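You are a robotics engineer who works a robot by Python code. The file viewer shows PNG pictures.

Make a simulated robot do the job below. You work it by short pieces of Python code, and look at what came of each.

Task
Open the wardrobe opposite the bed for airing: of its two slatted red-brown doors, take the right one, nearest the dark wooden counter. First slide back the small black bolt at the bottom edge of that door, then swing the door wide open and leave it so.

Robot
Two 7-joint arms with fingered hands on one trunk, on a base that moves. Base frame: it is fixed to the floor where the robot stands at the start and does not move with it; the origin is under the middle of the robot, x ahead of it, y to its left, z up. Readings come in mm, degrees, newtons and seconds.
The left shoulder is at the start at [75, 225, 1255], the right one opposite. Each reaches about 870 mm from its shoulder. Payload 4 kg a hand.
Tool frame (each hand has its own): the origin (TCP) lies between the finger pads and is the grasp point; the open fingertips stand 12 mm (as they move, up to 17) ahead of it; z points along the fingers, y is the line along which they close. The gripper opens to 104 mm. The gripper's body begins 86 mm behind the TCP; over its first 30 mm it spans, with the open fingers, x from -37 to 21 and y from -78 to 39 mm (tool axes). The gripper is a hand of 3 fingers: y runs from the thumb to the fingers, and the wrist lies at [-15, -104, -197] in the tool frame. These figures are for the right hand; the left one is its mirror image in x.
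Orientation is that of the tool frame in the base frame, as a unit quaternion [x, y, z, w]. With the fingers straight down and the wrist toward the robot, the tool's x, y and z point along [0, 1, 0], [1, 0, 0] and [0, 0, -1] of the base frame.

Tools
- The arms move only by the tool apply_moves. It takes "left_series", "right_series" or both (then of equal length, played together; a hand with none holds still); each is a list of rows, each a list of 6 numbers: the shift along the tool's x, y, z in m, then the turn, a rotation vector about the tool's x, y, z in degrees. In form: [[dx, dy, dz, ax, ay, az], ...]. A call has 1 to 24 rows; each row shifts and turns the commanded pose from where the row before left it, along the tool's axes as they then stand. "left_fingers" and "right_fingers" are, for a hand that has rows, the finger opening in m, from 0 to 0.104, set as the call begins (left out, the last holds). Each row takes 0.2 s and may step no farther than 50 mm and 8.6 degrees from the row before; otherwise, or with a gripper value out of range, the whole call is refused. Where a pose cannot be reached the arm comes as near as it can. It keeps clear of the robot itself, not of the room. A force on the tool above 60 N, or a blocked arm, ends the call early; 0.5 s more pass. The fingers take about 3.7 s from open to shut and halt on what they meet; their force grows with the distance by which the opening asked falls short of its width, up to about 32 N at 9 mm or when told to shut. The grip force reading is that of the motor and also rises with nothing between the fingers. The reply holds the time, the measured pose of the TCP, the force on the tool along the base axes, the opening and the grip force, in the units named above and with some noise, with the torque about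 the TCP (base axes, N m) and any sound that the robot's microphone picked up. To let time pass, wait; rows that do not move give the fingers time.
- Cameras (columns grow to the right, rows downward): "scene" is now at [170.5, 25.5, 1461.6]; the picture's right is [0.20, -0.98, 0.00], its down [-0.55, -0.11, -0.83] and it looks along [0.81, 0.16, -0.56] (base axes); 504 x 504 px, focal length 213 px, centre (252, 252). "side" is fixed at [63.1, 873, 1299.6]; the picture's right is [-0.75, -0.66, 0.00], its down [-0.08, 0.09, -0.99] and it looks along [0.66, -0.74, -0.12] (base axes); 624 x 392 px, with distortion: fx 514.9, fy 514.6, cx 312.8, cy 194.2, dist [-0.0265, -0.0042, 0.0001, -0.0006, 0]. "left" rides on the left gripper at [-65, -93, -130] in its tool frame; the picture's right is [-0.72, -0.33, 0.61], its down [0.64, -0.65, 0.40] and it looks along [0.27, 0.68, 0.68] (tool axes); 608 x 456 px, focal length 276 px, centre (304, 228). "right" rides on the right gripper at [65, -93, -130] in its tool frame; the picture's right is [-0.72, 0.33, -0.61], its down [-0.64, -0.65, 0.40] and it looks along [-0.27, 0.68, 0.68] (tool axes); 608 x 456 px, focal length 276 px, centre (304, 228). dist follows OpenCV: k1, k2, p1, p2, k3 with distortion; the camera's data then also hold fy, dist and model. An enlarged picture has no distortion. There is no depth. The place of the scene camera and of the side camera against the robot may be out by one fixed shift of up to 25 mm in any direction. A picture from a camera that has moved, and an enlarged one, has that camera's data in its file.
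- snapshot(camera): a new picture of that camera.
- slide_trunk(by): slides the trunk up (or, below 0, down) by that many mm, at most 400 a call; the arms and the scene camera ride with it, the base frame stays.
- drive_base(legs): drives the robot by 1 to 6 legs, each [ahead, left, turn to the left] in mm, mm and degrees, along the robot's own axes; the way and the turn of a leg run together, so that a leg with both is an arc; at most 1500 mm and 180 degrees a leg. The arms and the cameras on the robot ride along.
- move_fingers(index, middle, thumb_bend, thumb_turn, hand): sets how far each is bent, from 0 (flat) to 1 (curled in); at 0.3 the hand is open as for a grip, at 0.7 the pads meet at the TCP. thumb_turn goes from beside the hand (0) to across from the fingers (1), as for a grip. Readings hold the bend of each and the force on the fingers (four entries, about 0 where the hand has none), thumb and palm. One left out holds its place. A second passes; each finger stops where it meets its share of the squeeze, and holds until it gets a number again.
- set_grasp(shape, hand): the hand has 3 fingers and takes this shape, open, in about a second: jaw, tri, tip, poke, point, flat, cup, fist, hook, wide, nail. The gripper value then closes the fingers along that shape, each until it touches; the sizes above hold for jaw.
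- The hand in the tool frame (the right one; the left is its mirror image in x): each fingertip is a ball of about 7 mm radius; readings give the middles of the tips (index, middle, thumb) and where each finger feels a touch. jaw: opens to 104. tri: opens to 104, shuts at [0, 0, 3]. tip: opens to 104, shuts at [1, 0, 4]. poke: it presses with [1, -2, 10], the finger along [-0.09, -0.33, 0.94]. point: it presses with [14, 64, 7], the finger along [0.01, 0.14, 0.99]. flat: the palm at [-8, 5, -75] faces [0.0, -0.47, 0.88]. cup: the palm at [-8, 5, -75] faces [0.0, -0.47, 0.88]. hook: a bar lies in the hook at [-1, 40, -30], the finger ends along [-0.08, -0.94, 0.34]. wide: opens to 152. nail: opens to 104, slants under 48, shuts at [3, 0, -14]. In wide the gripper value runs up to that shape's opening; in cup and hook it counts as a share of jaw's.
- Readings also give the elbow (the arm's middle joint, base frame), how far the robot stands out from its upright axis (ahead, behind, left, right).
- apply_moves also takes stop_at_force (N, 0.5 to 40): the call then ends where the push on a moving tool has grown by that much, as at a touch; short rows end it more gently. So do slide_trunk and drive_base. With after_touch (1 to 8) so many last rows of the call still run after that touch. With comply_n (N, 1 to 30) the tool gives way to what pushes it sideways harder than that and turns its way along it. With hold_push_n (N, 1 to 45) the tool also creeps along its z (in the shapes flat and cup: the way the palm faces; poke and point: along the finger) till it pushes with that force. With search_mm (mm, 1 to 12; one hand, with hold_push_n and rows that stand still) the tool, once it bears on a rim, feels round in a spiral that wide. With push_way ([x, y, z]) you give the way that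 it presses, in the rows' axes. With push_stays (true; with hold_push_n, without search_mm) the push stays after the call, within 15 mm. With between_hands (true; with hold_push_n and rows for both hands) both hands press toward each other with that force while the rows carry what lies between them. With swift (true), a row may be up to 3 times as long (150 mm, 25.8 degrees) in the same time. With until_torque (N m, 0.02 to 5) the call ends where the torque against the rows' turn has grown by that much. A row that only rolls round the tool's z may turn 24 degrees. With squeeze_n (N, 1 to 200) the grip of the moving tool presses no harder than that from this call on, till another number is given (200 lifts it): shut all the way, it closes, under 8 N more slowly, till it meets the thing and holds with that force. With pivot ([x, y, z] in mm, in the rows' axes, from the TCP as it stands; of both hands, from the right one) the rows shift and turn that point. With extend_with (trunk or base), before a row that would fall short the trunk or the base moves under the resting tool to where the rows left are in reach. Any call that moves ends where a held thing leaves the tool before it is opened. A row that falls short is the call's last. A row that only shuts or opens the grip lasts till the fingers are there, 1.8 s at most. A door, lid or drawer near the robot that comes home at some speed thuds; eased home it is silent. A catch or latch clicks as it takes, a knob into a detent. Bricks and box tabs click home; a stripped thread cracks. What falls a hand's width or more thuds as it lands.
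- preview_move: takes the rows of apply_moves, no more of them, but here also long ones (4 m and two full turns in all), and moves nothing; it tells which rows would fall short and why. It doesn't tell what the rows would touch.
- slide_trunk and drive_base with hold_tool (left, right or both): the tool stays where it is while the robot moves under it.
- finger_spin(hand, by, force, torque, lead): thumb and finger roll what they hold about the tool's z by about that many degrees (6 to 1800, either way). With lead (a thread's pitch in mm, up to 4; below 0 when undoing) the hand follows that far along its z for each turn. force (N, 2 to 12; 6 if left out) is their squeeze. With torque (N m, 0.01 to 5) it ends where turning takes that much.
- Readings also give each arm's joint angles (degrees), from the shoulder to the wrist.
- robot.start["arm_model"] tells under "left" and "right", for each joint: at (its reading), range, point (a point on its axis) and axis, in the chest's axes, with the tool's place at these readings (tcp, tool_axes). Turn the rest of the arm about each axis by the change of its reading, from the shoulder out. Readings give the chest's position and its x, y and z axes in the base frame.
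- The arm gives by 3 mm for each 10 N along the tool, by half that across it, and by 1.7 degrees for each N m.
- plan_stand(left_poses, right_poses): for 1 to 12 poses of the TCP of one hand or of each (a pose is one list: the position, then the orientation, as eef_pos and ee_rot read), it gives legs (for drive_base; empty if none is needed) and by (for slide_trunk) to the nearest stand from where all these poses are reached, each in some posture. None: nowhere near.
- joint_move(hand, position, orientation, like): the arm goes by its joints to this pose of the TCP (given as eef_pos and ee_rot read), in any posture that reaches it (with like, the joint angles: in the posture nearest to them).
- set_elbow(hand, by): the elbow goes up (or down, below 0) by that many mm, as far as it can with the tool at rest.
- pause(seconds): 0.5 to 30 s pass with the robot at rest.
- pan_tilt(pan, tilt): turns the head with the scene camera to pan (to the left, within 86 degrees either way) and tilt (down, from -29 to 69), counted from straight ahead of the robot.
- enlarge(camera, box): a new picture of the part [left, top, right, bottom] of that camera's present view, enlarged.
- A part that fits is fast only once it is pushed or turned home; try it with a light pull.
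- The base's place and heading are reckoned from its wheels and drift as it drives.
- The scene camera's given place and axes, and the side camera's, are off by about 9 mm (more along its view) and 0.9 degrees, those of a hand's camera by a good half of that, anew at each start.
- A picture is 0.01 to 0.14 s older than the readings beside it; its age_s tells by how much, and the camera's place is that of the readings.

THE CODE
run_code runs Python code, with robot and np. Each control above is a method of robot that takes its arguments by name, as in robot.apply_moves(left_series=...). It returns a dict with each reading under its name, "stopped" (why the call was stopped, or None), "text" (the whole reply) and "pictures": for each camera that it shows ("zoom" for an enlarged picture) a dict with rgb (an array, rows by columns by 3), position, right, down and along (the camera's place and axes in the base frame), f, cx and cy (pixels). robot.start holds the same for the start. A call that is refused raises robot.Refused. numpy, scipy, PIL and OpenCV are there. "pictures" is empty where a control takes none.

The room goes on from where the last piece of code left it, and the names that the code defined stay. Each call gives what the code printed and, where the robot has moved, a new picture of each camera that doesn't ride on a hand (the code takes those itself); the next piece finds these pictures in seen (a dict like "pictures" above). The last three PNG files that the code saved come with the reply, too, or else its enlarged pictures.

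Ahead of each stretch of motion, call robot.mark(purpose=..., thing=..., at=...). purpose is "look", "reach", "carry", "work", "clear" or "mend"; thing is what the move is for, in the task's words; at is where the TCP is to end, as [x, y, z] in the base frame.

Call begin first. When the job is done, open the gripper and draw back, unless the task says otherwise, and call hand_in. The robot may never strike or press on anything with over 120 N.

Request:
begin()

```text
The code runs in /workdir/runs/start0.
time: 0.0
left_eef_pos: [423.6, 356.1, 1282.2]
left_ee_rot: [0.706, 0.708, -0.001, 0.0]
left_force: [0.6, -0.3, -0.5]
left_moment: [-0.02, 0.03, 0.03]
left_finger_gap: 103.7
left_finger_force: 0.1
left_shape: jaw
left_bend: [0.3, 0.3, 0.3, 0.97]
left_finger forces: [0.1, 0.1, 0.0, 0.0, 0.0, 0.0]
left_fingertips: [[-5.7, 58.2, 3.6], [10.6, 59.2, 3.3], [0.2, -59.2, 2.3]]
left_joint angles: [15.2, 93.2, 28.7, 122.5, 93.9, -94.9, 37.8]
left_elbow: [116.2, 542.4, 1292.4]
right_eef_pos: [531.6, -82.5, 1282.7]
right_ee_rot: [0.707, 0.707, -0.001, -0.001]
right_force: [1.1, 1.1, 0.0]
right_moment: [0.02, 0.01, 0.01]
right_finger_gap: 103.7
right_finger_force: 0.0
right_shape: jaw
right_bend: [0.3, 0.3, 0.3, 0.97]
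right_finger forces: [0.1, 0.0, 0.0, 0.1, 0.0, 0.1]
right_fingertips: [[5.8, 58.5, 3.0], [-10.9, 59.6, 3.4], [0.1, -59.1, 1.9]]
right_joint angles: [92.4, 56.5, -49.6, 111.3, -104.0, 101.2, -109.5]
right_elbow: [350.2, -386.9, 1360.3]
trunk travel left (down, up): [-669.0, 271.0]
robot x, y, heading: [-0.4, -0.5, 0.2]
stands out: [608.0, 342.0, 610.0, 456.0]
chest position: [2.4, 1.4, 1252.3]
chest axes: [[1.0, 0.0, -0.0021], [0.0, 1.0, -0.0011], [0.0021, 0.0011, 1.0]]
head pan, tilt: [11.5, 34.2]
at 0 s; pictures: scene, side
```

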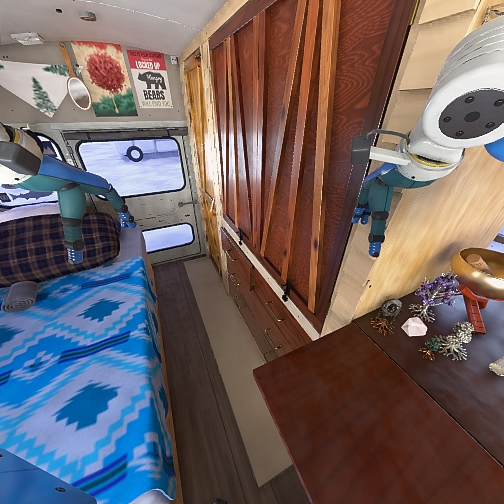

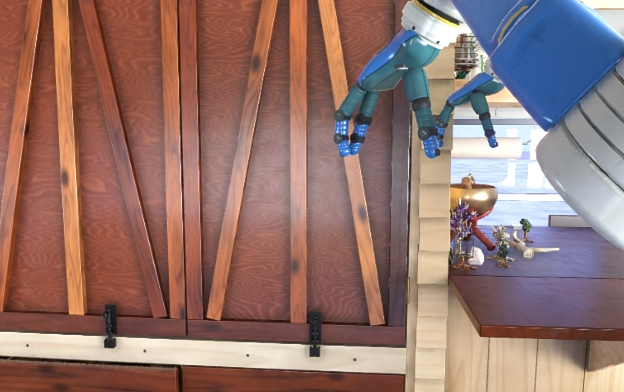

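```python
from PIL import Image
import os
print(os.getcwd())
print(robot.start.keys())
for k,v in robot.start['pictures'].items():
    print(k,{a:(b if a!='rgb' else b.shape) for a,b in v.items()})
print(robot.start['arm_model'])
def save(p,name,scale=1):
    im=Image.fromarray(p['rgb'] if isinstance(p,dict) else p)
    if scale!=1: im=im.resize((int(im.width*scale),int(im.height*scale)),Image.LANCZOS)
    im.save(name)
r=robot.enlarge(camera='side',box=[275,295,355,375]); z1=r['pictures']['zoom']; save(z1,'z1.png'); print(r['text'])
r=robot.enlarge(camera='scene',box=[246,250,330,334]); z2=r['pictures']['zoom']; save(z2,'z2.png'); print(r['text'])
save(robot.start['pictures']['scene'],'s.png',2)
```

```text
/workdir/runs/start0
dict_keys(['stopped', 'text', 'time', 'left_eef_pos', 'left_ee_rot', 'left_force', 'left_moment', 'left_finger_gap', 'left_finger_force', 'left_shape', 'left_bend', 'left_finger forces', 'left_fingertips', 'left_joint angles', 'left_elbow', 'right_eef_pos', 'right_ee_rot', 'right_force', 'right_moment', 'right_finger_gap', 'right_finger_force', 'right_shape', 'right_bend', 'right_finger forces', 'right_fingertips', 'right_joint angles', 'right_elbow', 'trunk travel left (down, up)', 'robot x, y, heading', 'stands out', 'chest position', 'chest axes', 'head pan, tilt', 'pictures', 'arm_model'])
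scene {'position': array([ 170.5,   25.5, 1461.6]), 'right': array([ 1.996e-01, -9.799e-01,  6.000e-04]), 'down': array([-0.5527, -0.1132, -0.8257]), 'along': array([ 0.8091,  0.1645, -0.5642]), 'f': 213.1, 'cx': 252.0, 'cy': 252.0, 'age_s': 0.041, 'rgb': (504, 504, 3)}
right {'position': array([ 438. ,  -17.6, 1414.2]), 'right': array([ 0.3273, -0.7188,  0.6133]), 'down': array([-0.6526, -0.6413, -0.4035]), 'along': array([ 0.6833, -0.2682, -0.679 ]), 'f': 276.4, 'cx': 304.0, 'cy': 228.0, 'age_s': 0.044, 'rgb': (456, 608, 3)}
left {'position': array([ 329.9,  290.8, 1412.8]), 'right': array([-0.3258, -0.7197, -0.6131]), 'down': array([-0.6531,  0.6402, -0.4045]), 'along': array([ 0.6836,  0.2686, -0.6786]), 'f': 276.4, 'cx': 304.0, 'cy': 228.0, 'age_s': 0.023, 'rgb': (456, 608, 3)}
side {'position': array([  63.1,  873. , 1299.6]), 'right': array([-0.7471, -0.6648,  0.    ]), 'down': array([-0.0811,  0.0912, -0.9925]), 'along': array([ 0.6598, -0.7415, -0.122 ]), 'f': 514.9, 'cx': 312.8, 'cy': 194.2, 'fy': 514.6, 'dist': array([-0.0265, -0.0042,  0.0001, -0.0006,  0.    ]), 'model': 'radial', 'age_s': 0.023, 'rgb': (392, 624, 3)}
{'left': {'at': [15.2, 93.17, 28.73, 122.45, 93.94, -94.91, 37.81], 'range': [[-66.0, 170.0], [-23.0, 147.0], [-147.0, 147.0], [2.0, 144.0], [-164.0, 164.0], [-115.0, 115.0], [-172.0, 172.0]], 'point': [[67.3, 153.6, 1.2], [72.7, 223.4, 2.0], [78.8, 319.0, 8.2], [114.7, 539.4, 43.2], [186.9, 500.6, 111.5], [312.2, 367.7, 229.8], [345.4, 367.8, 186.0]], 'axis': [[0.0006, -0.955, -0.2966], [0.9645, -0.0777, 0.2524], [-0.0634, -0.9959, -0.0646], [0.6884, 0.0032, -0.7253], [-0.5757, 0.6107, -0.5437], [-0.4874, -0.7902, -0.3715], [-0.6048, -0.0013, 0.7964]], 'slides': [False, False, False, False, False, False, False], 'tcp': [417.3, 352.9, 33.0], 'tool_axes':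 [[-0.0009, 1.0, 0.0009], [1.0, 0.0009, 0.0037], [0.0037, 0.0009, -1.0]]}, 'right': {'at': [92.36, 56.46, -49.61, 111.27, -104.02, 101.21, -109.49], 'range': [[-66.0, 170.0], [-23.0, 147.0], [-147.0, 147.0], [2.0, 144.0], [-164.0, 164.0], [-115.0, 115.0], [-172.0, 172.0]], 'point': [[67.3, -156.4, 0.8], [87.9, -220.0, 21.4], [162.2, -277.2, 42.4], [348.9, -387.8, 105.3], [390.1, -301.5, 152.7], [421.1, -100.4, 229.7], [454.4, -100.3, 185.9]], 'axis': [[-0.0006, -0.9557, 0.2945], [0.0432, -0.2942, -0.9548], [0.773, -0.5956, 0.2185], [-0.443, -0.2603, 0.8579], [0.1426, 0.9243, 0.3541], [-0.7514, 0.334, -0.5691], [0.6042, 0.0016, -0.7968]], 'slides': [False, False, False, False, False, False, False], 'tcp': [526.2, -84.9, 32.8], 'tool_axes': [[-0.0006, 1.0, 0.0015], [1.0, 0.0006, 0.003], [0.003, 0.0015, -1.0]]}}
4.82 times; it has an f, cx and cy of its own
6.00 times; it has an f, cx and cy of its own
at 0 s; pictures: z1.png, z2.png, s.png
```

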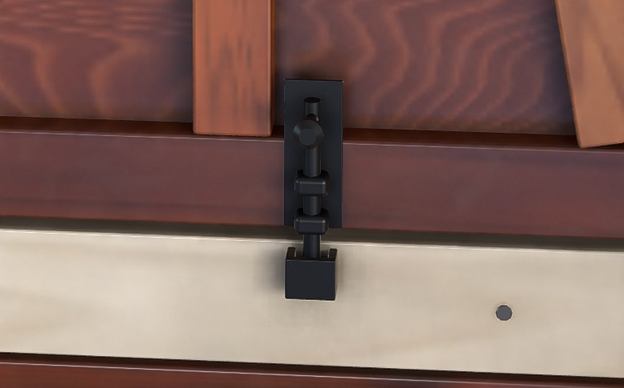

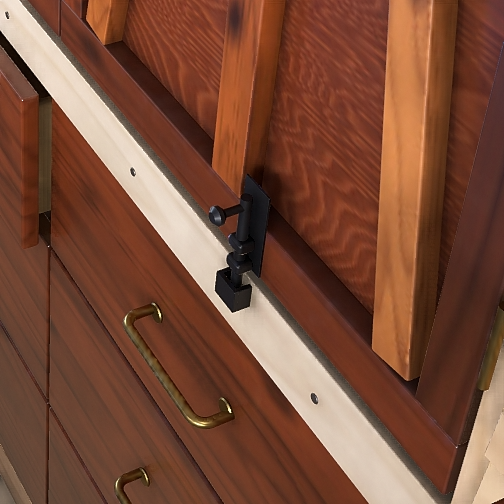

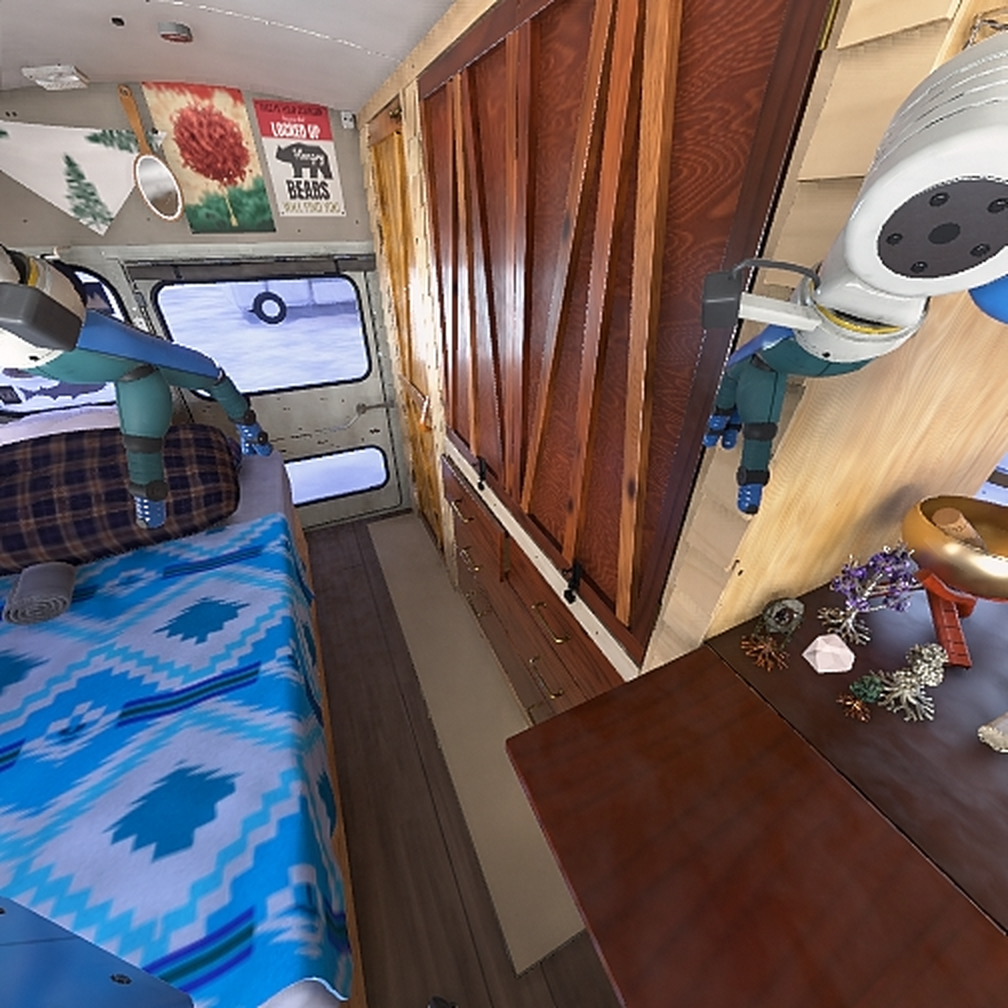

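```python
import cv2
P0=robot.start['pictures']
def ray(p,u,v):
    if p.get('dist') is not None and np.any(p['dist']):
        K=np.array([[p['f'],0,p['cx']],[0,p.get('fy',p['f']),p['cy']],[0,0,1]])
        x,y=cv2.undistortPoints(np.array([[[u,v]]],float),K,np.array(p['dist']))[0,0]
    else:
        x=(u-p['cx'])/p['f']; y=(v-p['cy'])/p.get('fy',p['f'])
    d=x*np.array(p['right'])+y*np.array(p['down'])+np.array(p['along'])
    return np.array(p['position'],float),d/np.linalg.norm(d)
def tri(*obs):
    A=np.zeros((3,3));b=np.zeros(3);R=[]
    for p,u,v in obs:
        o,d=ray(p,u,v);M=np.eye(3)-np.outer(d,d);A+=M;b+=M@o;R.append((o,M))
    X=np.linalg.solve(A,b)
    return X.round(1),[round(float(np.linalg.norm(M@(X-o))),1) for o,M in R]
def proj(p,X):
    d=np.array(X,float)-p['position'];z=d@p['along']
    x=d@p['right']/z;y=d@p['down']/z
    if p.get('dist') is not None and np.any(p['dist']):
        k1,k2,p1,p2,k3=p['dist'];r2=x*x+y*y;s=1+k1*r2+k2*r2*r2
        x,y=x*s+2*p1*x*y+p2*(r2+2*x*x),y*s+p1*(r2+2*y*y)+2*p2*x*y
    return np.array([p['cx']+p['f']*x,p['cy']+p.get('fy',p['f'])*y])
def onplane(p,u,v,pt,n):
    o,d=ray(p,u,v);n=np.array(n,float);t=(np.array(pt)-o)@n/(d@n);return (o+t*d).round(1)
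print('knob',tri((z1,308,134),(z2,215,215)))
print('plate top left', tri((z1,285,79),(z2,245,174)))
print('plate top right', tri((z1,343,81),(z2,269,203)))
print('plate bot right', tri((z1,342,228),(z2,260,277)))
print('screw',tri((z1,504,313),(z2,314,398)))
print('keeper br',tri((z1,335,300),(z2,233,312)))
save(P0['right'],'r.png',1.5);save(P0['left'],'l.png',1.5);save(P0['side'],'sd.png',2)
```

```text
knob (array([807.3,  33.1, 868.9]), [1.4, 1.4])
plate top left (array([836.1,  16.7, 883.8]), [0.8, 0.8])
plate top right (array([ 8.132e+02, -5.000e-01,  8.828e+02]), [0.3, 0.3])
plate bot right (array([816.2,  -1.9, 809. ]), [1.3, 1.3])
screw (array([750.3, -45. , 771.2]), [1.7, 1.7])
keeper br (array([807.3,  13.5, 780.2]), [1.3, 1.3])
at 0 s; pictures: r.png, l.png, sd.png
```

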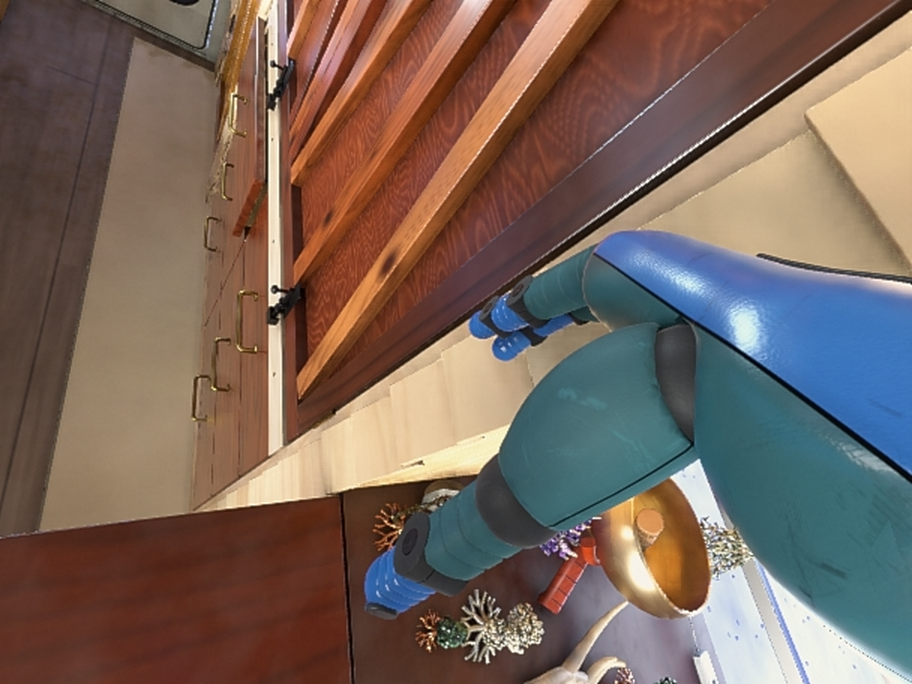

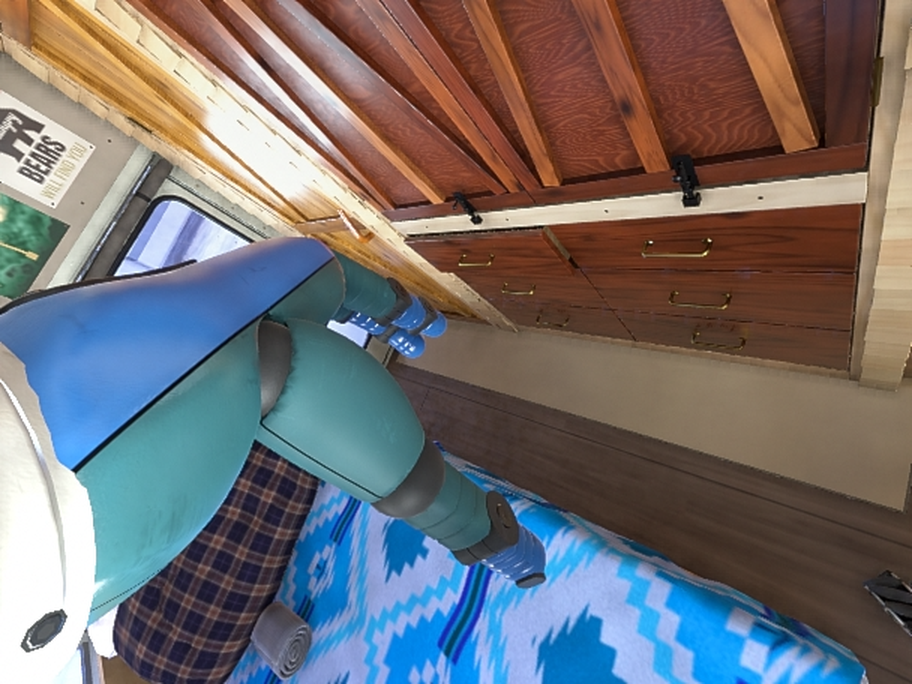

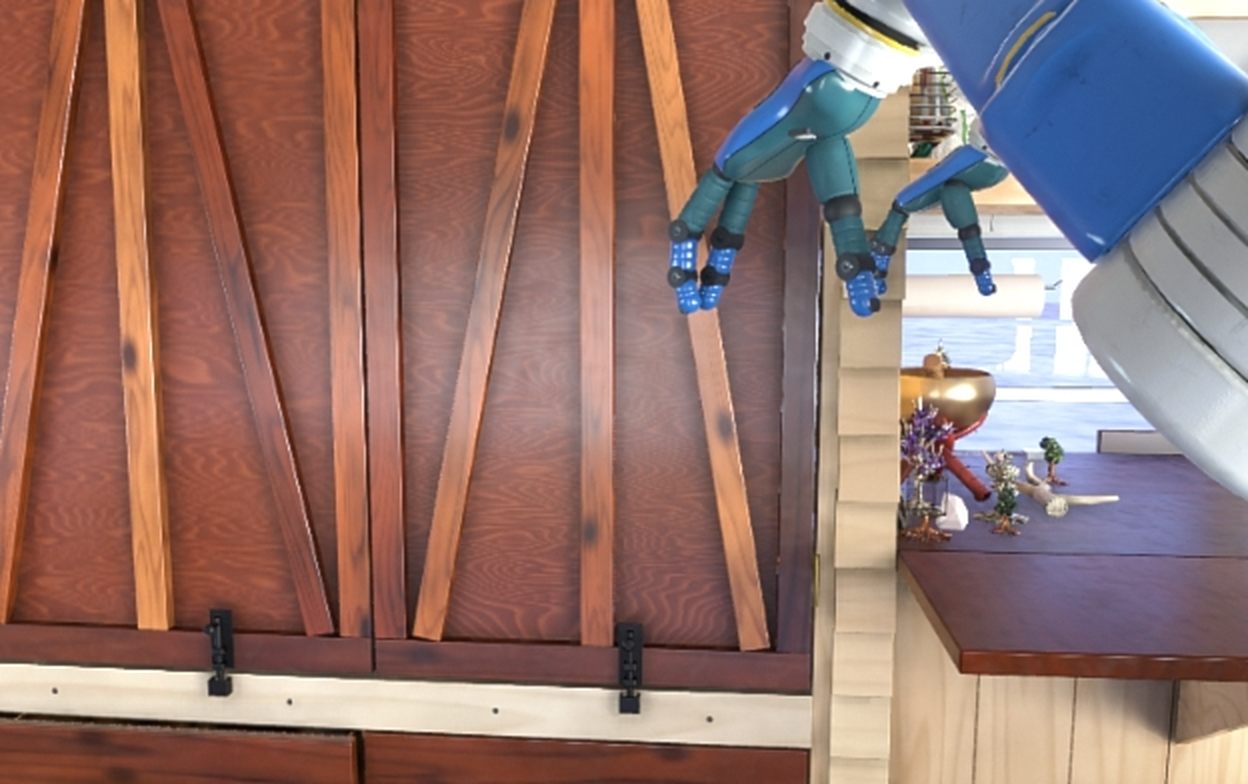

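```python
def zoom(cam,box,name=None):
    r=robot.enlarge(camera=cam,box=[int(b) for b in box]); z=r['pictures']['zoom']
    if name: save(z,name)
    return z
z3=zoom('left',[420,85,500,145],'z3.png')
z4=zoom('right',[150,172,230,232],'z4.png')
z5=zoom('side',[370,255,470,375],'z5.png')
S=P0['scene'];D=P0['side'];Lc=P0['left'];Rc=P0['right']
print('counter corner top',tri((S,253,370.5),(D,480.5,326)))
print('counter seam end',tri((S,352,322),(D,450,275),(Rc,228,328)))
print('door br',tri((S,319.5,334),(D,405,348),(Lc,577,113),(Rc,190,296)))
print('door bl',tri((D,188,336),(Lc,357,137)))
```

```text
counter corner top (array([404.6,  70.6, 977.2]), [3.5, 3.5])
counter seam end (array([ 583.2, -158.3,  983.4]), [6.3, 9.4, 13.5])
door br (array([ 663.9, -103.2,  805.8]), [12.5, 11.9, 13.7, 9.7])
door bl (array([1042. ,  218.1,  836.1]), [10.3, 10.3])
at 0 s; pictures: z3.png, z4.png, z5.png
```

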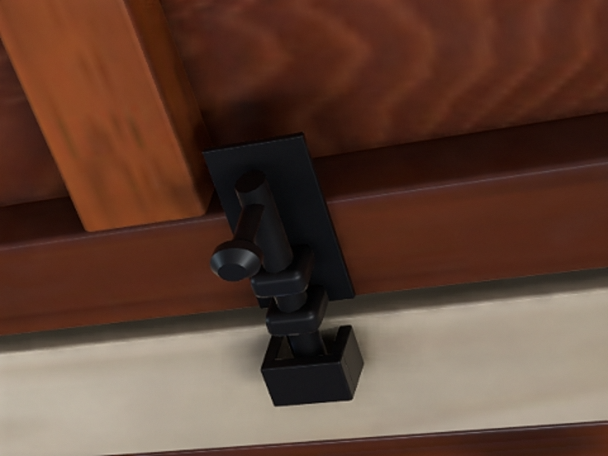

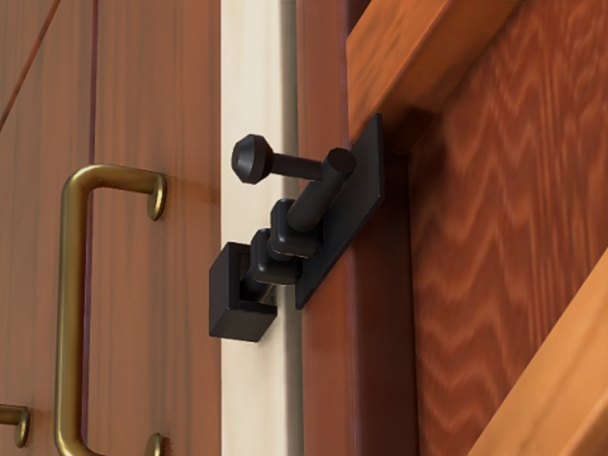

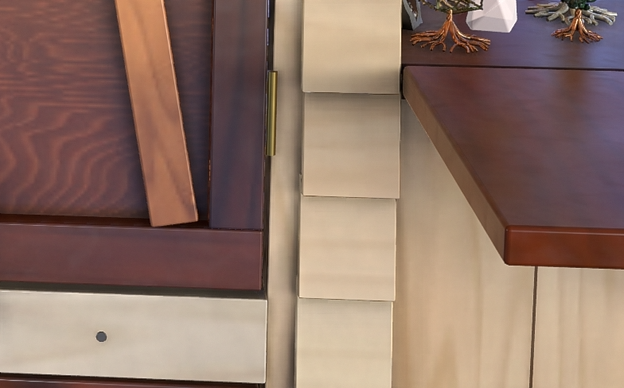

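```python
for nm,o in dict(knob=[(308,135),(214,215),(232,271),(238,159)],ptl=[(285,79),(245,174),(203,153),(378,114)],ptr=[(343,81),(269,203),(302,135),(381,196)],pbr=[(342,228),(260,277),(354,297),(297,309)],kbr=[(335,300),(233,312),(352,400),(210,334)]).items():
    print(nm,tri(*[(p,*uv) for p,uv in zip((z1,z2,z3,z4),o)]),tri((z3,*o[2]),(z4,*o[3])))
z6=zoom('side',[90,280,260,386],'z6.png')
z7=zoom('left',[290,95,400,175],'z7.png')
z8=zoom('right',[140,25,270,175],'z8.png')
```

```text
knob (array([804.5,  50.5, 876.6]), [10.9, 16.7, 14.5, 11.1]) (array([810.6,  62.1, 877.6]), [2.1, 2.1])
ptl (array([835.4,  32.3, 891. ]), [10.9, 15.9, 14.1, 11.3]) (array([842.9,  43.1, 891.9]), [1.3, 1.3])
ptr (array([813.8,  15.2, 889.9]), [10.8, 16.7, 14.5, 12.0]) (array([820.8,  26.4, 892.2]), [1.5, 1.5])
pbr (array([815.1,  14.7, 816.9]), [11.3, 16.5, 14.3, 11.8]) (array([820.6,  26.3, 819.7]), [1.9, 1.9])
kbr (array([806.2,  30. , 788.5]), [11.2, 16.5, 14.2, 11.8]) (array([811.6,  41.5, 791.4]), [1.8, 1.8])
at 0 s; pictures: z6.png, z7.png, z8.png
```

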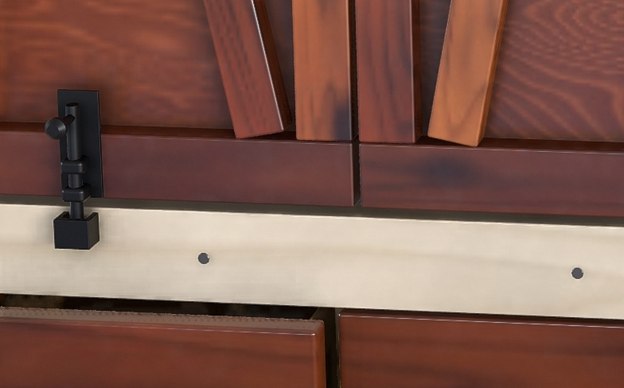

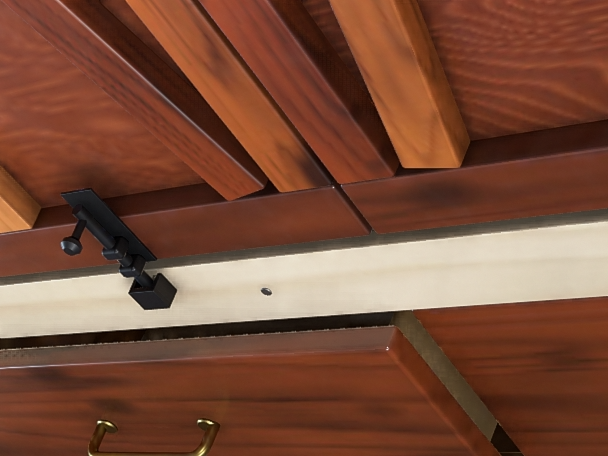

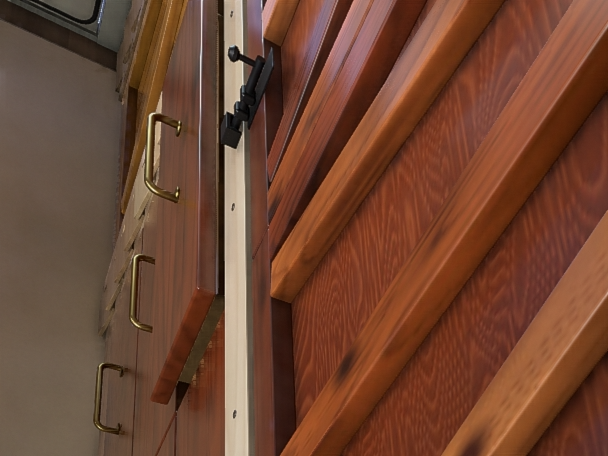

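```python
from scipy.spatial.transform import Rotation as Rot
from scipy.optimize import least_squares
obs={ # name: list of (camname, pic, u,v)
'knob':[('D',z1,308,135),('S',z2,214,215),('L',z3,232,271),('R',z4,238,159)],
'ptl':[('D',z1,285,79),('S',z2,245,174),('L',z3,203,153),('R',z4,378,114)],
'ptr':[('D',z1,343,81),('S',z2,269,203),('L',z3,302,135),('R',z4,381,196)],
'pbr':[('D',z1,342,228),('S',z2,260,277),('L',z3,354,297),('R',z4,297,309)],
'kbr':[('D',z1,335,300),('S',z2,233,312),('L',z3,352,400),('R',z4,210,334)],
'rodtop':[('D',z1,312,99),('S',z2,245,198),('L',z3,249,182),('R',z4,341,161)],
'scr1':[('D',z1,504,313),('S',z2,314,398),('L',Lc,773/1.5,198/1.5),('R',Rc,274/1.5,373/1.5)],
'scr2':[('D',z6,577,273),('S',z2,133,172),('L',Lc,606/1.5,214/1.5),('R',z8,234,414)],
'scr3':[('D',z6,203.5,258.5),('S',z2,8,15),('L',z7,266,292),('R',z8,233,207)],
'knob2':[('D',z6,53,128),('L',z7,69,248),('R',z8,230,53)],
'p2tr':[('D',z6,98,91),('L',z7,90,189),('R',z8,273,68)],
'slat':[('D',z6,477,147),('S',z2,104,45),('L',z7,459,167),('R',z8,271,296)],
'drw':[('D',z6,322,334),('L',z7,388,349),('R',z8,198,289)],
'doorbl':[('D',z6,360,206),('L',z7,374,232)],
'doorbr':[('D',z5,262,290),('S',z2,449,493),('L',Lc,577,112),('R',Rc,190,296)],
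'cseam':[('S',S,352,322),('D',z5,403,66),('R',Rc,228,328)],
'ccorner':[('S',S,253,370.5),('D',z5,507,226)],
}
names=list(obs);cams=['D','S','L','R']
def corr(p,c):
    R=Rot.from_rotvec(np.radians(c[3:6])).as_matrix();q=dict(p)
    q['position']=np.array(p['position'])+c[:3]
    for k in('right','down','along'):q[k]=R@np.array(p[k])
    return q
def camc(x):
    C={c:x[6*i:6*i+6].copy() for i,c in enumerate(cams)}
    for c in 'DS':C[c][:3]+=x[24:27]
    return C
def res(x):
    C=camc(x);X=x[27:].reshape(-1,3);r=[]
    for i,nm in enumerate(names):
        for c,p,u,v in obs[nm]:
            s=1.5 if p['f']>600 else 0.7
            r+=list((proj(corr(p,C[c]),X[i])-[u,v])/s)
    for i,c in enumerate(cams):
        k=1 if c in 'DS' else .55
        r+=list(x[6*i:6*i+3]/(5.5*k))+list(x[6*i+3:6*i+6]/(.55*k))
    r+=list(x[24:27]/14)
    g=lambda n:X[names.index(n)]
    r+=[(g('scr1')[2]-g('scr3')[2])/.5,(g('scr2')[2]-g('scr3')[2])/.5,(g('knob')[2]-g('knob2')[2])/1]
    return np.array(r)
x0=np.r_[np.zeros(27),np.concatenate([tri(*[(p,u,v) for c,p,u,v in obs[n]])[0] for n in names])]
sol=least_squares(res,x0,loss='soft_l1');C=camc(sol.x);X=dict(zip(names,sol.x[27:].reshape(-1,3)))
np.set_printoptions(suppress=True,precision=2)
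print(C,sol.cost)
d=X['scr3']-X['scr1'];print(np.degrees(np.arctan2(d[1],d[0])))
d=X['knob2']-X['knob'];print(np.degrees(np.arctan2(d[1],d[0])))
d=X['scr3']-X['scr1'];a=np.arctan2(d[1],d[0]);U=np.array([np.cos(a),np.sin(a),0]);N=np.array([-np.sin(a),np.cos(a),0]);Z=np.array([0,0,1.])
O=X['doorbr']*[1,1,0]
room=lambda P:np.array([(np.array(P)-O)@U,(np.array(P)-O)@N,np.array(P)[...,2]]).T
base=lambda q:O+q[0]*U+q[1]*N+q[2]*Z
for n in names:print(n,X[n],room(X[n]))
Sc,Dc,Lcc,Rcc=corr(S,C['S']),corr(D,C['D']),corr(Lc,C['L']),corr(Rc,C['R'])
print('robot',room([0,0,0]),'L',room(robot.start['left_eef_pos']),'R',room(robot.start['right_eef_pos']),'side cam',room(Dc['position']))
z9=zoom('scene',[290,250,374,350],'z9.png');z10=zoom('left',[520,20,608,130],'z10.png');z11=zoom('right',[170,240,300,340],'z11.png')
```

```text
{'D': array([ 5.09, 14.7 ,  6.15,  0.1 , -0.03,  0.41]), 'S': array([-1.63, 14.69, 11.27,  0.67, -0.11,  0.16]), 'L': array([-4.18, -1.98,  1.11, -0.06,  0.02,  0.12]), 'R': array([ 3.85,  1.3 , -1.53, -0.13,  0.08, -0.49])} 34.5951773972839
36.70469804933477
36.5921362456439
knob [812.94  58.63 874.81] [206.6   38.51 874.81]
ptl [845.21  39.53 889.04] [221.06   3.91 889.04]
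ptr [822.95  22.69 889.14] [193.15   3.72 889.14]
pbr [823.5   22.44 815.35] [193.44   3.19 815.35]
kbr [814.58  37.75 786.72] [195.44  20.8  786.72]
rodtop [828.79  37.98 882.66] [206.97  12.49 882.66]
scr1 [758.09 -21.42 776.97] [114.78   7.12 776.97]
scr2 [960.73 130.24 776.95] [367.89   7.59 776.95]
scr3 [1164.06  281.23  776.94] [621.15   7.12 776.94]
knob2 [1212.82  355.52  875.02] [704.65  37.53 875.02]
p2tr [1220.9   320.44  889.55] [690.16   4.58 889.55]
slat [1018.15  165.39  859.08] [434.94   1.45 859.08]
drw [1081.47  247.82  739.68] [534.96  29.7  739.68]
doorbl [1082.8   212.95  815.15] [515.19   0.94 815.15]
doorbr [670.32 -95.73 813.79] [  0.     0.   813.79]
cseam [ 594.48 -149.44  982.13] [-92.91   2.27 982.13]
ccorner [410.19  92.99 984.65] [-95.75 306.78 984.65]
robot [-480.2   477.39    0.  ] L [  72.25  509.71 1282.2 ] R [-103.31   93.52 1282.7 ] side cam [ 105.04 1148.33 1305.75]
at 0 s; pictures: z9.png, z10.png, z11.png
```

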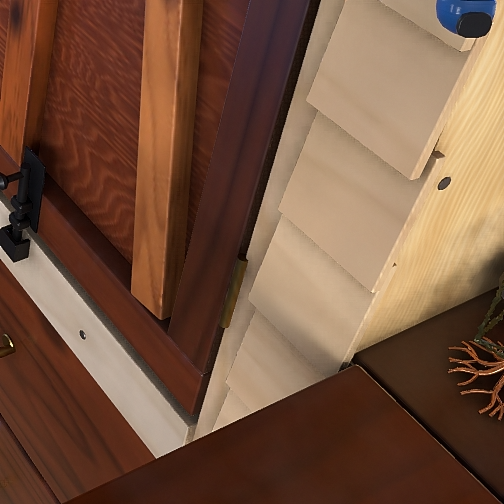

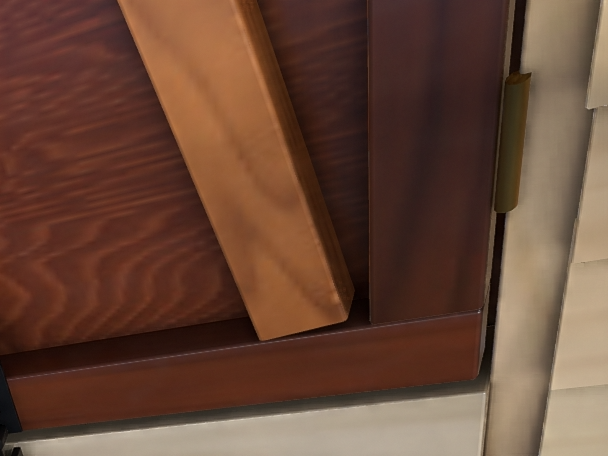

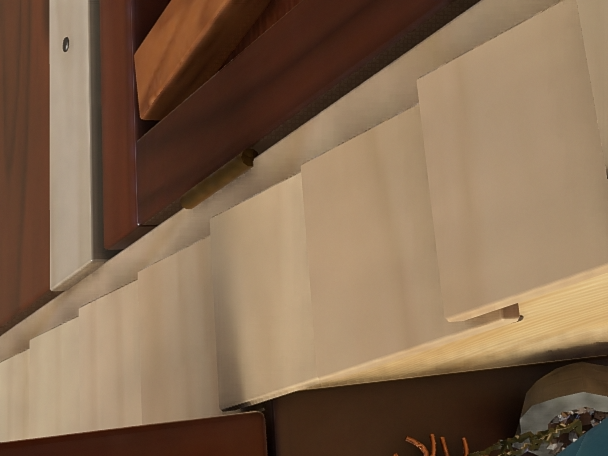

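```python
def T(*o):
    Xp,e=tri(*[(corr(p,C[c]),u,v) for c,p,u,v in o]);return room(Xp),e
print('hinge top',T(('D',z5,273,72),('S',z9,241,261),('L',z10,518,79),('R',z11,248,158)))
print('hinge bot',T(('D',z5,272,155),('S',z9,224,325),('L',z10,507,208),('R',z11,187,203)))
print('shingle corner',T(('S',z9,250,305),('R',z11,211,219),('D',z5,303,195)))
print('panel corner',T(('L',z10,353,289),('R',z11,159,122)))
Z0=lambda p,u,v,z:room(onplane(p,u,v,[0,0,z],[0,0,1]))
print('rug corner',T(('S',S,260,487),('L',Lc,603,340)))
print('towel',T(('S',S,14,303),('L',Lc,195,438)))
print('bed corner',T(('S',S,174,480),('L',Lc,576,440)))
for uv in[(172,440),(160,330),(145,260)]:print('bed edge z600',Z0(Sc,*uv,600),Z0(Sc,*uv,700))
for uv in[(176,440),(165,350)]:print('bed foot floor',Z0(Sc,*uv,0))
print('wheel',T(('S',S,220,500),('L',Lc,585,385)))
for uv in [(209,38),(255,0),(412,20)]:print('door top',room(onplane(Sc,*uv,O,N)))
z12=zoom('scene',[0,0,260,130],'z12.png');z13=zoom('scene',[0,380,330,504],'z13.png');z14=zoom('left',[430,300,608,456],'z14.png')
```

```text
hinge top (array([ -4.22,   1.57, 975.  ]), [0.6, 0.9, 0.8, 0.4])
hinge bot (array([ -4.66,   1.14, 914.6 ]), [0.3, 0.3, 0.7, 1.0])
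shingle corner (array([-11.35, -17.7 , 897.1 ]), [22.6, 4.0, 23.8])
panel corner (array([ 42.89,  -3.  , 878.  ]), [2.5, 2.5])
rug corner (array([-139.37,  295.28,   15.1 ]), [6.3, 6.3])
towel (array([ 677.3 , 1057.11,  796.4 ]), [6.8, 6.8])
bed corner (array([-88.35, 573.69, 554.3 ]), [6.9, 6.9])
bed edge z600 [ -4.37 551.99 600.  ] [-40.56 535.56 700.  ]
bed edge z600 [441.95 546.67 600.  ] [354.57 530.86 700.  ]
bed edge z600 [1087.62  586.08  600.  ] [926.3  565.77 700.  ]
bed foot floor [204.   630.89   0.  ]
bed foot floor [769.18 624.9    0.  ]
wheel (array([-114.28,  465.79,  133.6 ]), [11.0, 11.0])
door top [1025.73   -0.05 1746.3 ]
door top [ 527.23    0.02 1737.  ]
door top [  -9.42   -0.05 1578.2 ]
at 0 s; pictures: z12.png, z13.png, z14.png
```

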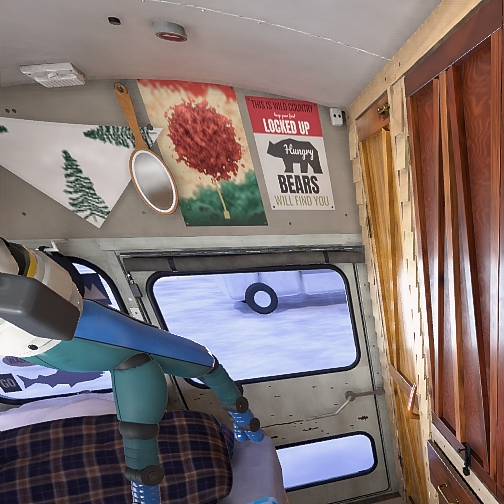

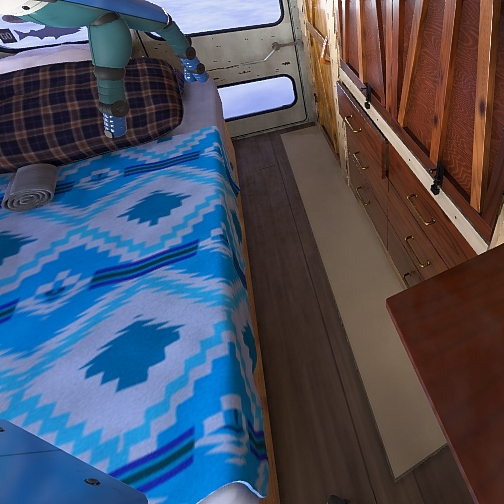

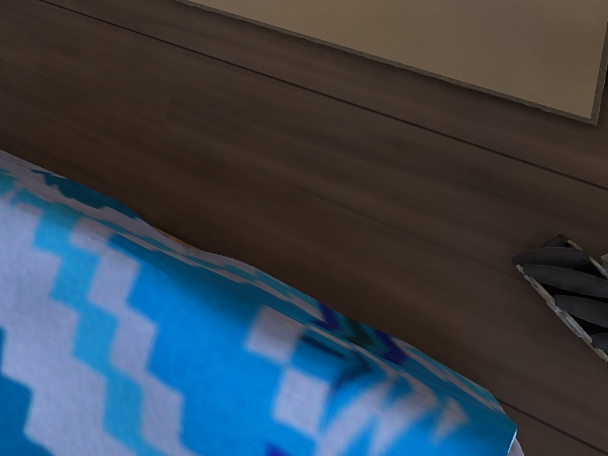

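```python
AM=robot.start['arm_model']
def fk(q,side='left',chest=np.array([2.4,1.4,1252.3])):
    m=AM[side];R=np.eye(3);t=np.zeros(3);pts=[];axs=[]
    for i in range(7):
        p=np.array(m['point'][i]);ax=np.array(m['axis'][i]);ax/=np.linalg.norm(ax)
        pts.append(R@p+t+chest);axs.append(R@ax)
        Ri=Rot.from_rotvec(ax*np.radians(q[i]-m['at'][i])).as_matrix()
        t=t+R@(p-Ri@p);R=R@Ri
    return R@np.array(m['tcp'])+t+chest,R@np.array(m['tool_axes']).T,np.array(pts),np.array(axs)
def ik(P,Rt,q0,chest,it=60):
    q=np.array(q0,float);rg=np.array(AM['left']['range'])
    for _ in range(it):
        p,R,pts,axs=fk(q,chest=chest)
        e=np.r_[(P-p)/300,Rot.from_matrix(Rt@R.T).as_rotvec()]
        if np.linalg.norm(e)<1e-4:break
        J=np.array([np.r_[np.cross(axs[i],p-pts[i])/300,axs[i]] for i in range(7)]).T
        q+=np.degrees(J.T@np.linalg.solve(J@J.T+1e-3*np.eye(6),e));q=np.clip(q,rg[:,0],rg[:,1])
    return q,np.linalg.norm(P-p),pts
H=np.array([-4.4,1.3])
def door(r,t,z,th):
    c,s=np.cos(np.radians(th)),np.sin(np.radians(th));return base([H[0]+r*c-t*s,H[1]+r*s+t*c,z])
RA=np.array([-Z,U,-N]).T
def ori(yaw,pitch=0,roll=0):
    # yaw about up, pitch: fingers downward, roll: thumb goes on top
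    return Rot.from_rotvec(Z*np.radians(yaw)).as_matrix()@Rot.from_rotvec(U*np.radians(pitch)).as_matrix()@Rot.from_rotvec(N*np.radians(roll)).as_matrix()@RA
print(ori(0,20,0)[:,2],ori(0,0,90)[:,1])
from scipy.spatial.transform import Slerp
def line(p0,R0,p1,R1,n,ease=False):
    sl=Slerp([0,1],Rot.from_matrix([R0,R1]));out=[]
    for k in range(1,n+1):
        s=k/n
        if ease:s=0.5*s+0.5*(3*s*s-2*s**3)
        out.append((np.array(p0)+(np.array(p1)-p0)*s,sl(s).as_matrix()))
    return out
def rows(p0,R0,path):
    out=[]
    for p,R in path:
        out.append([float(v) for v in np.r_[R0.T@(p-p0)/1000,Rot.from_matrix(R0.T@R).as_rotvec(degrees=True)]]);p0,R0=p,R
    return out
def cdist(P):
    q=room(P);return np.linalg.norm([max(q[0]+95,0),max(q[1]-307,0),max(q[2]-985,955-q[2],0)])
def segd(a,b):return min(cdist(a+(b-a)*s) for s in np.linspace(0,1,25))
pS=np.array(robot.start['left_eef_pos']);RS=Rot.from_quat(robot.start['left_ee_rot']).as_matrix();qS=robot.start['left_joint angles']
for dz,y0,y1,pit,rol in[(-130,0,17,0,0),(-130,10,30,0,90),(-150,10,30,0,90),(-130,10,28,0,60),(-130,12,32,10,90)]:
    ch=np.array([2.4,1.4,1252.3+dz]);q=qS;print('---',dz,y0,y1,pit,rol)
    for p,R in line(pS+[0,0,dz],RS,door(211,28,875,0),ori(y0,pit,rol),15):q,e,pts=ik(p,R,q,ch)
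    print('grasp',q.round(),round(e,1),'elbow',room(pts[3]).round(),'wrist',room(pts[5]).round())
    for th in np.linspace(0,44,10):q,e,pts=ik(door(211,28,897,th),ori(y0+(y1-y0)*th/44,pit,rol),q,ch)
    print('44',q.round(),round(e,1),'elbow',room(pts[3]).round(),'wrist',room(pts[5]).round(),segd(pts[3],pts[5]).round(),segd(pts[1],pts[3]).round())
r=robot.preview_move(left_series=rows(pS,RS,line(pS,RS,door(211,28,875+130,0),ori(10,0,90),20)));print(r['text']);print(r.keys())
r=robot.preview_move(left_series=rows(pS,RS,line(pS,RS,door(211,28,875+130,0),ori(0,0,0),20)));print(r['text'])
print('bowl',T(('S',S,478,262),('D',D,470,188)),'tree',T(('S',S,440,285),('D',D,461,210)))
```

```text
[ 0.56 -0.75 -0.34] [ 0.  0. -1.]
--- -130 0 17 0 0
grasp [ 40.   7. -12.  52.  11.   2.  96.] 0.0 elbow [-97. 475. 899.] wrist [102. 226. 860.]
44 [  7. -14.   1. 100. -11. -17.  86.] 0.0 elbow [-283.  513.  819.] wrist [-30. 326. 882.] 96.0 238.0
--- -130 10 30 0 90
grasp [ 54.  21. -28.  53.  64. -47. 150.] 0.0 elbow [-25. 485. 973.] wrist [158. 221. 979.]
44 [ 21.   5.  -4. 107.  17. -74. 172.] 0.0 elbow [-163.  541.  836.] wrist [  16.  331. 1001.] 100.0 255.0
--- -150 10 30 0 90
grasp [ 55.  23. -31.  55.  66. -47. 154.] 0.0 elbow [-16. 491. 964.] wrist [158. 221. 979.]
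44 [ 23.   4.  -3. 108.  17. -77. 172.] 0.0 elbow [-158.  531.  820.] wrist [  16.  331. 1001.] 100.0 252.0
--- -130 10 28 0 60
grasp [ 48.  20. -31.  63.  31. -38. 155.] 0.0 elbow [-38. 498. 946.] wrist [108. 212. 958.]
44 [ 21.  16. -20. 108.  -1. -67. 172.] 0.0 elbow [-129.  583.  845.] wrist [-22. 311. 980.] 69.0 286.0
--- -130 12 32 10 90
grasp [ 60.  22. -36.  50.  63. -54. 161.] 0.0 elbow [ -13.  472. 1005.] wrist [ 155.  198. 1012.]
44 [ 27.   0.  -1. 105.  11. -88. 172.] 0.0 elbow [-157.  502.  850.] wrist [  22.  309. 1034.] 87.0 220.0
every row is in reach
left fingertips at the last pose, as now bent (base frame): [[823.0, 52.0, 949.0], [812.0, 39.0, 948.0], [818.0, 48.0, 1066.0]]
dict_keys(['stopped', 'text', 'every row is in reach', 'left fingertips at the last pose, as now bent (base frame)', 'pictures'])
every row is in reach
left fingertips at the last pose, as now bent (base frame): [[864.0, 81.0, 1013.0], [866.0, 81.0, 996.0], [770.0, 12.0, 1007.0]]
bowl (array([-181.72, -249.41, 1157.4 ]), [6.0, 6.0]) tree (array([-155.41, -188.69, 1099.3 ]), [4.1, 4.1])
at 0 s; pictures: scene, side
```

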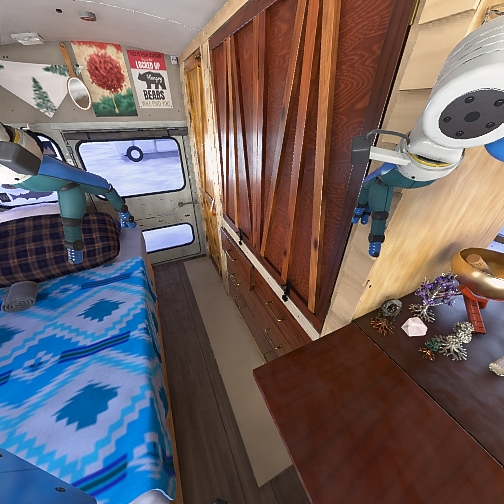

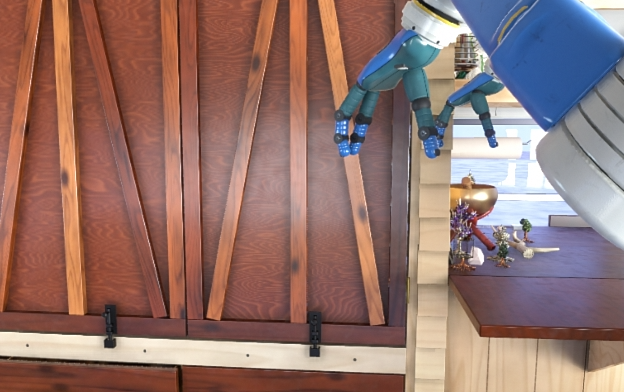

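```python
rg=np.array(AM['left']['range'])
def scan(P,Rt,ch,n=40,seed=0):
    rs=np.random.RandomState(seed);out=[]
    for _ in range(n):
        q0=np.array([rs.uniform(0,90),rs.uniform(0,90),rs.uniform(-60,60),70,rs.uniform(-100,120),-50,rs.uniform(30,170)])
        q,e,pts=ik(P,Rt,q0,ch)
        if e<.5 and Rot.from_matrix(fk(q,chest=ch)[1]@Rt.T).magnitude()<.01: out.append((pts[3][2],q,pts))
    out.sort(key=lambda o:o[0]);return out
ch=np.array([2.4,1.4,1252.3])
print([ (q4,np.linalg.norm(np.subtract(*fk([15,50,0,q4,0,0,0])[2][[1,5]])).round()) for q4 in (2,10,20,30,40,60,144)])
for y0,y1,pit,rol in[(0,12,20,0),(5,17,10,45),(10,22,5,60),(15,28,0,75)]:
    print('---',y0,y1,pit,rol)
    for th,y,z in((0,y0,875),(42,y1,897)):
        o=scan(door(211,28,z,th),ori(y,pit,rol),ch)
        for k in o[::max(1,len(o)//4)]:print(th,k[1].round(),'el',room(k[2][3]).round(),'wr',room(k[2][5]).round(),segd(k[2][3],k[2][5]).round())
    path=line(pS,RS,door(211,28,875,0),ori(y0,pit,rol),14)+[(door(211,28,897,th),ori(y0+(y1-y0)*th/42,pit,rol)) for th in np.linspace(0,42,7)]
    print(robot.preview_move(left_series=rows(pS,RS,path))['text'])
```

```text
[(2, np.float64(641.0)), (10, np.float64(643.0)), (20, np.float64(641.0)), (30, np.float64(634.0)), (40, np.float64(622.0)), (60, np.float64(584.0)), (144, np.float64(255.0))]
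--- 0 12 20 0
0 [ 47.  -2.   9.  28. -79.   7. 152.] el [-108.  429. 1053.] wr [102. 220. 928.] 82.0
0 [ 47.   2.  -6.  28. -41.   3. 130.] el [ -98.  437. 1054.] wr [102. 220. 928.] 90.0
0 [ 47.   4. -13.  28.  -2.   3.  98.] el [ -93.  441. 1056.] wr [102. 220. 928.] 94.0
0 [ 49.  -7.  33.  28.  78. -12. -28.] el [-120.  413. 1057.] wr [102. 220. 928.] 71.0
42 [  9.  -1.  -7.  88. -16. -24.  95.] el [-231.  559.  942.] wr [ -8. 328. 950.] 77.0
42 [  9. -16.   9.  88.   4. -22.  56.] el [-278.  502.  953.] wr [ -8. 328. 950.] 65.0
42 [ 15.  19. -28.  88. -31. -33. 136.] el [-147.  617.  965.] wr [ -8. 328. 950.] 88.0
42 [ 17.  23. -32.  89. -32. -35. 142.] el [-130.  624.  973.] wr [ -8. 328. 950.] 88.0
42 [ 28.  36. -53.  89. -33. -44. 166.] el [ -58.  636. 1027.] wr [ -8. 328. 950.] 90.0
every row is in reach
left fingertips at the last pose, as now bent (base frame): [[720.0, 154.0, 904.0], [717.0, 158.0, 888.0], [641.0, 68.0, 899.0]]
--- 5 17 10 45
0 [ 47.  -1.   4.  36.  16. -26. 106.] el [-108.  430. 1052.] wr [106. 204. 971.] 86.0
0 [ 47.   3.  -8.  36.  20. -24. 115.] el [ -96.  440. 1054.] wr [106. 204. 971.] 95.0
0 [ 49.  -9.  31.  37.   7. -27.  87.] el [-130.  404. 1058.] wr [107. 204. 971.] 70.0
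0 [ 50.  12. -36.  37.  28. -21. 137.] el [ -66.  457. 1070.] wr [106. 204. 971.] 119.0
0 [  63.   20.  -84.   37.   26.  -13. -172.] el [ -30.  452. 1123.] wr [106. 204. 971.] 148.0
42 [ 12.  -2.  -6.  92.  -5. -48. 128.] el [-221.  543.  947.] wr [ -1. 314. 993.] 73.0
42 [ 15.  10. -17.  92.  -4. -49. 144.] el [-174.  581.  954.] wr [ -1. 314. 993.] 83.0
42 [ 14. -21.  14.  92.  -5. -46. 102.] el [-281.  469.  967.] wr [ -1. 314. 993.] 52.0
42 [ 20.  24. -32.  92.  -2. -49. 164.] el [-112.  615.  984.] wr [ -1. 314. 993.] 91.0
every row is in reach
left fingertips at the last pose, as now bent (base frame): [[702.0, 152.0, 863.0], [694.0, 144.0, 850.0], [660.0, 75.0, 940.0]]
--- 10 22 5 60
0 [ 47.  -1.   6.  36.  20. -29. 117.] el [-107.  428. 1054.] wr [109. 204. 975.] 87.0
0 [ 48.  -5.  16.  36.  16. -30. 110.] el [-116.  419. 1055.] wr [110. 204. 975.] 80.0
0 [ 49.  -8.  27.  36.  11. -31. 104.] el [-124.  409. 1058.] wr [110. 204. 975.] 75.0
0 [ 50.  11. -32.  36.  37. -23. 141.] el [ -68.  455. 1069.] wr [109. 204. 975.] 118.0
0 [ 81.  -9. 147.  36. -33. -24.  37.] el [-108.  348. 1163.] wr [110. 204. 975.] 126.0
42 [ 13.  -2.  -5.  92.   0. -50. 141.] el [-220.  541.  948.] wr [  2. 314. 997.] 75.0
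42 [ 14.   8. -14.  92.   1. -50. 154.] el [-182.  574.  953.] wr [  2. 314. 997.] 84.0
42 [ 14. -21.  14.  92.  -2. -50. 117.] el [-277.  470.  967.] wr [  2. 314. 997.] 54.0
42 [ 15. -23.  17.  92.  -3. -50. 114.] el [-283.  459.  972.] wr [  2. 314. 997.] 51.0
42 [ 19.  20. -27.  92.   3. -50. 172.] el [-126.  608.  975.] wr [  2. 314. 997.] 93.0
every row is in reach
left fingertips at the last pose, as now bent (base frame): [[695.0, 143.0, 852.0], [687.0, 131.0, 843.0], [668.0, 85.0, 950.0]]
--- 15 28 0 75
0 [ 48.  -0.   5.  35.  32. -30. 124.] el [-101.  431. 1057.] wr [115. 209. 972.] 93.0
0 [ 48.  -4.  17.  35.  26. -32. 118.] el [-111.  420. 1058.] wr [115. 209. 972.] 86.0
0 [ 49.  -7.  27.  35.  20. -33. 113.] el [-119.  411. 1061.] wr [115. 209. 972.] 80.0
0 [ 50.  11. -31.  35.  51. -23. 142.] el [ -68.  454. 1070.] wr [115. 209. 972.] 121.0
0 [  71.   19. -110.   35.   83.    1. -170.] el [ -28.  434. 1152.] wr [115. 209. 972.] 159.0
42 [ 13.  -1.  -5.  92.   6. -49. 155.] el [-218.  545.  947.] wr [  4. 318. 994.] 79.0
42 [ 13. -13.   6.  92.   4. -51. 139.] el [-257.  501.  954.] wr [  4. 318. 994.] 66.0
42 [ 15.  12. -17.  92.   7. -48. 172.] el [-167.  587.  957.] wr [  4. 318. 994.] 90.0
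42 [ 14. -21.  15.  92.   3. -51. 129.] el [-278.  470.  967.] wr [  4. 318. 994.] 57.0
42 [ 15. -23.  18.  92.   3. -51. 126.] el [-283.  460.  972.] wr [  4. 318. 994.] 54.0
every row is in reach
left fingertips at the last pose, as now bent (base frame): [[690.0, 131.0, 844.0], [684.0, 116.0, 839.0], [673.0, 99.0, 956.0]]
at 0 s; pictures: scene, side
```

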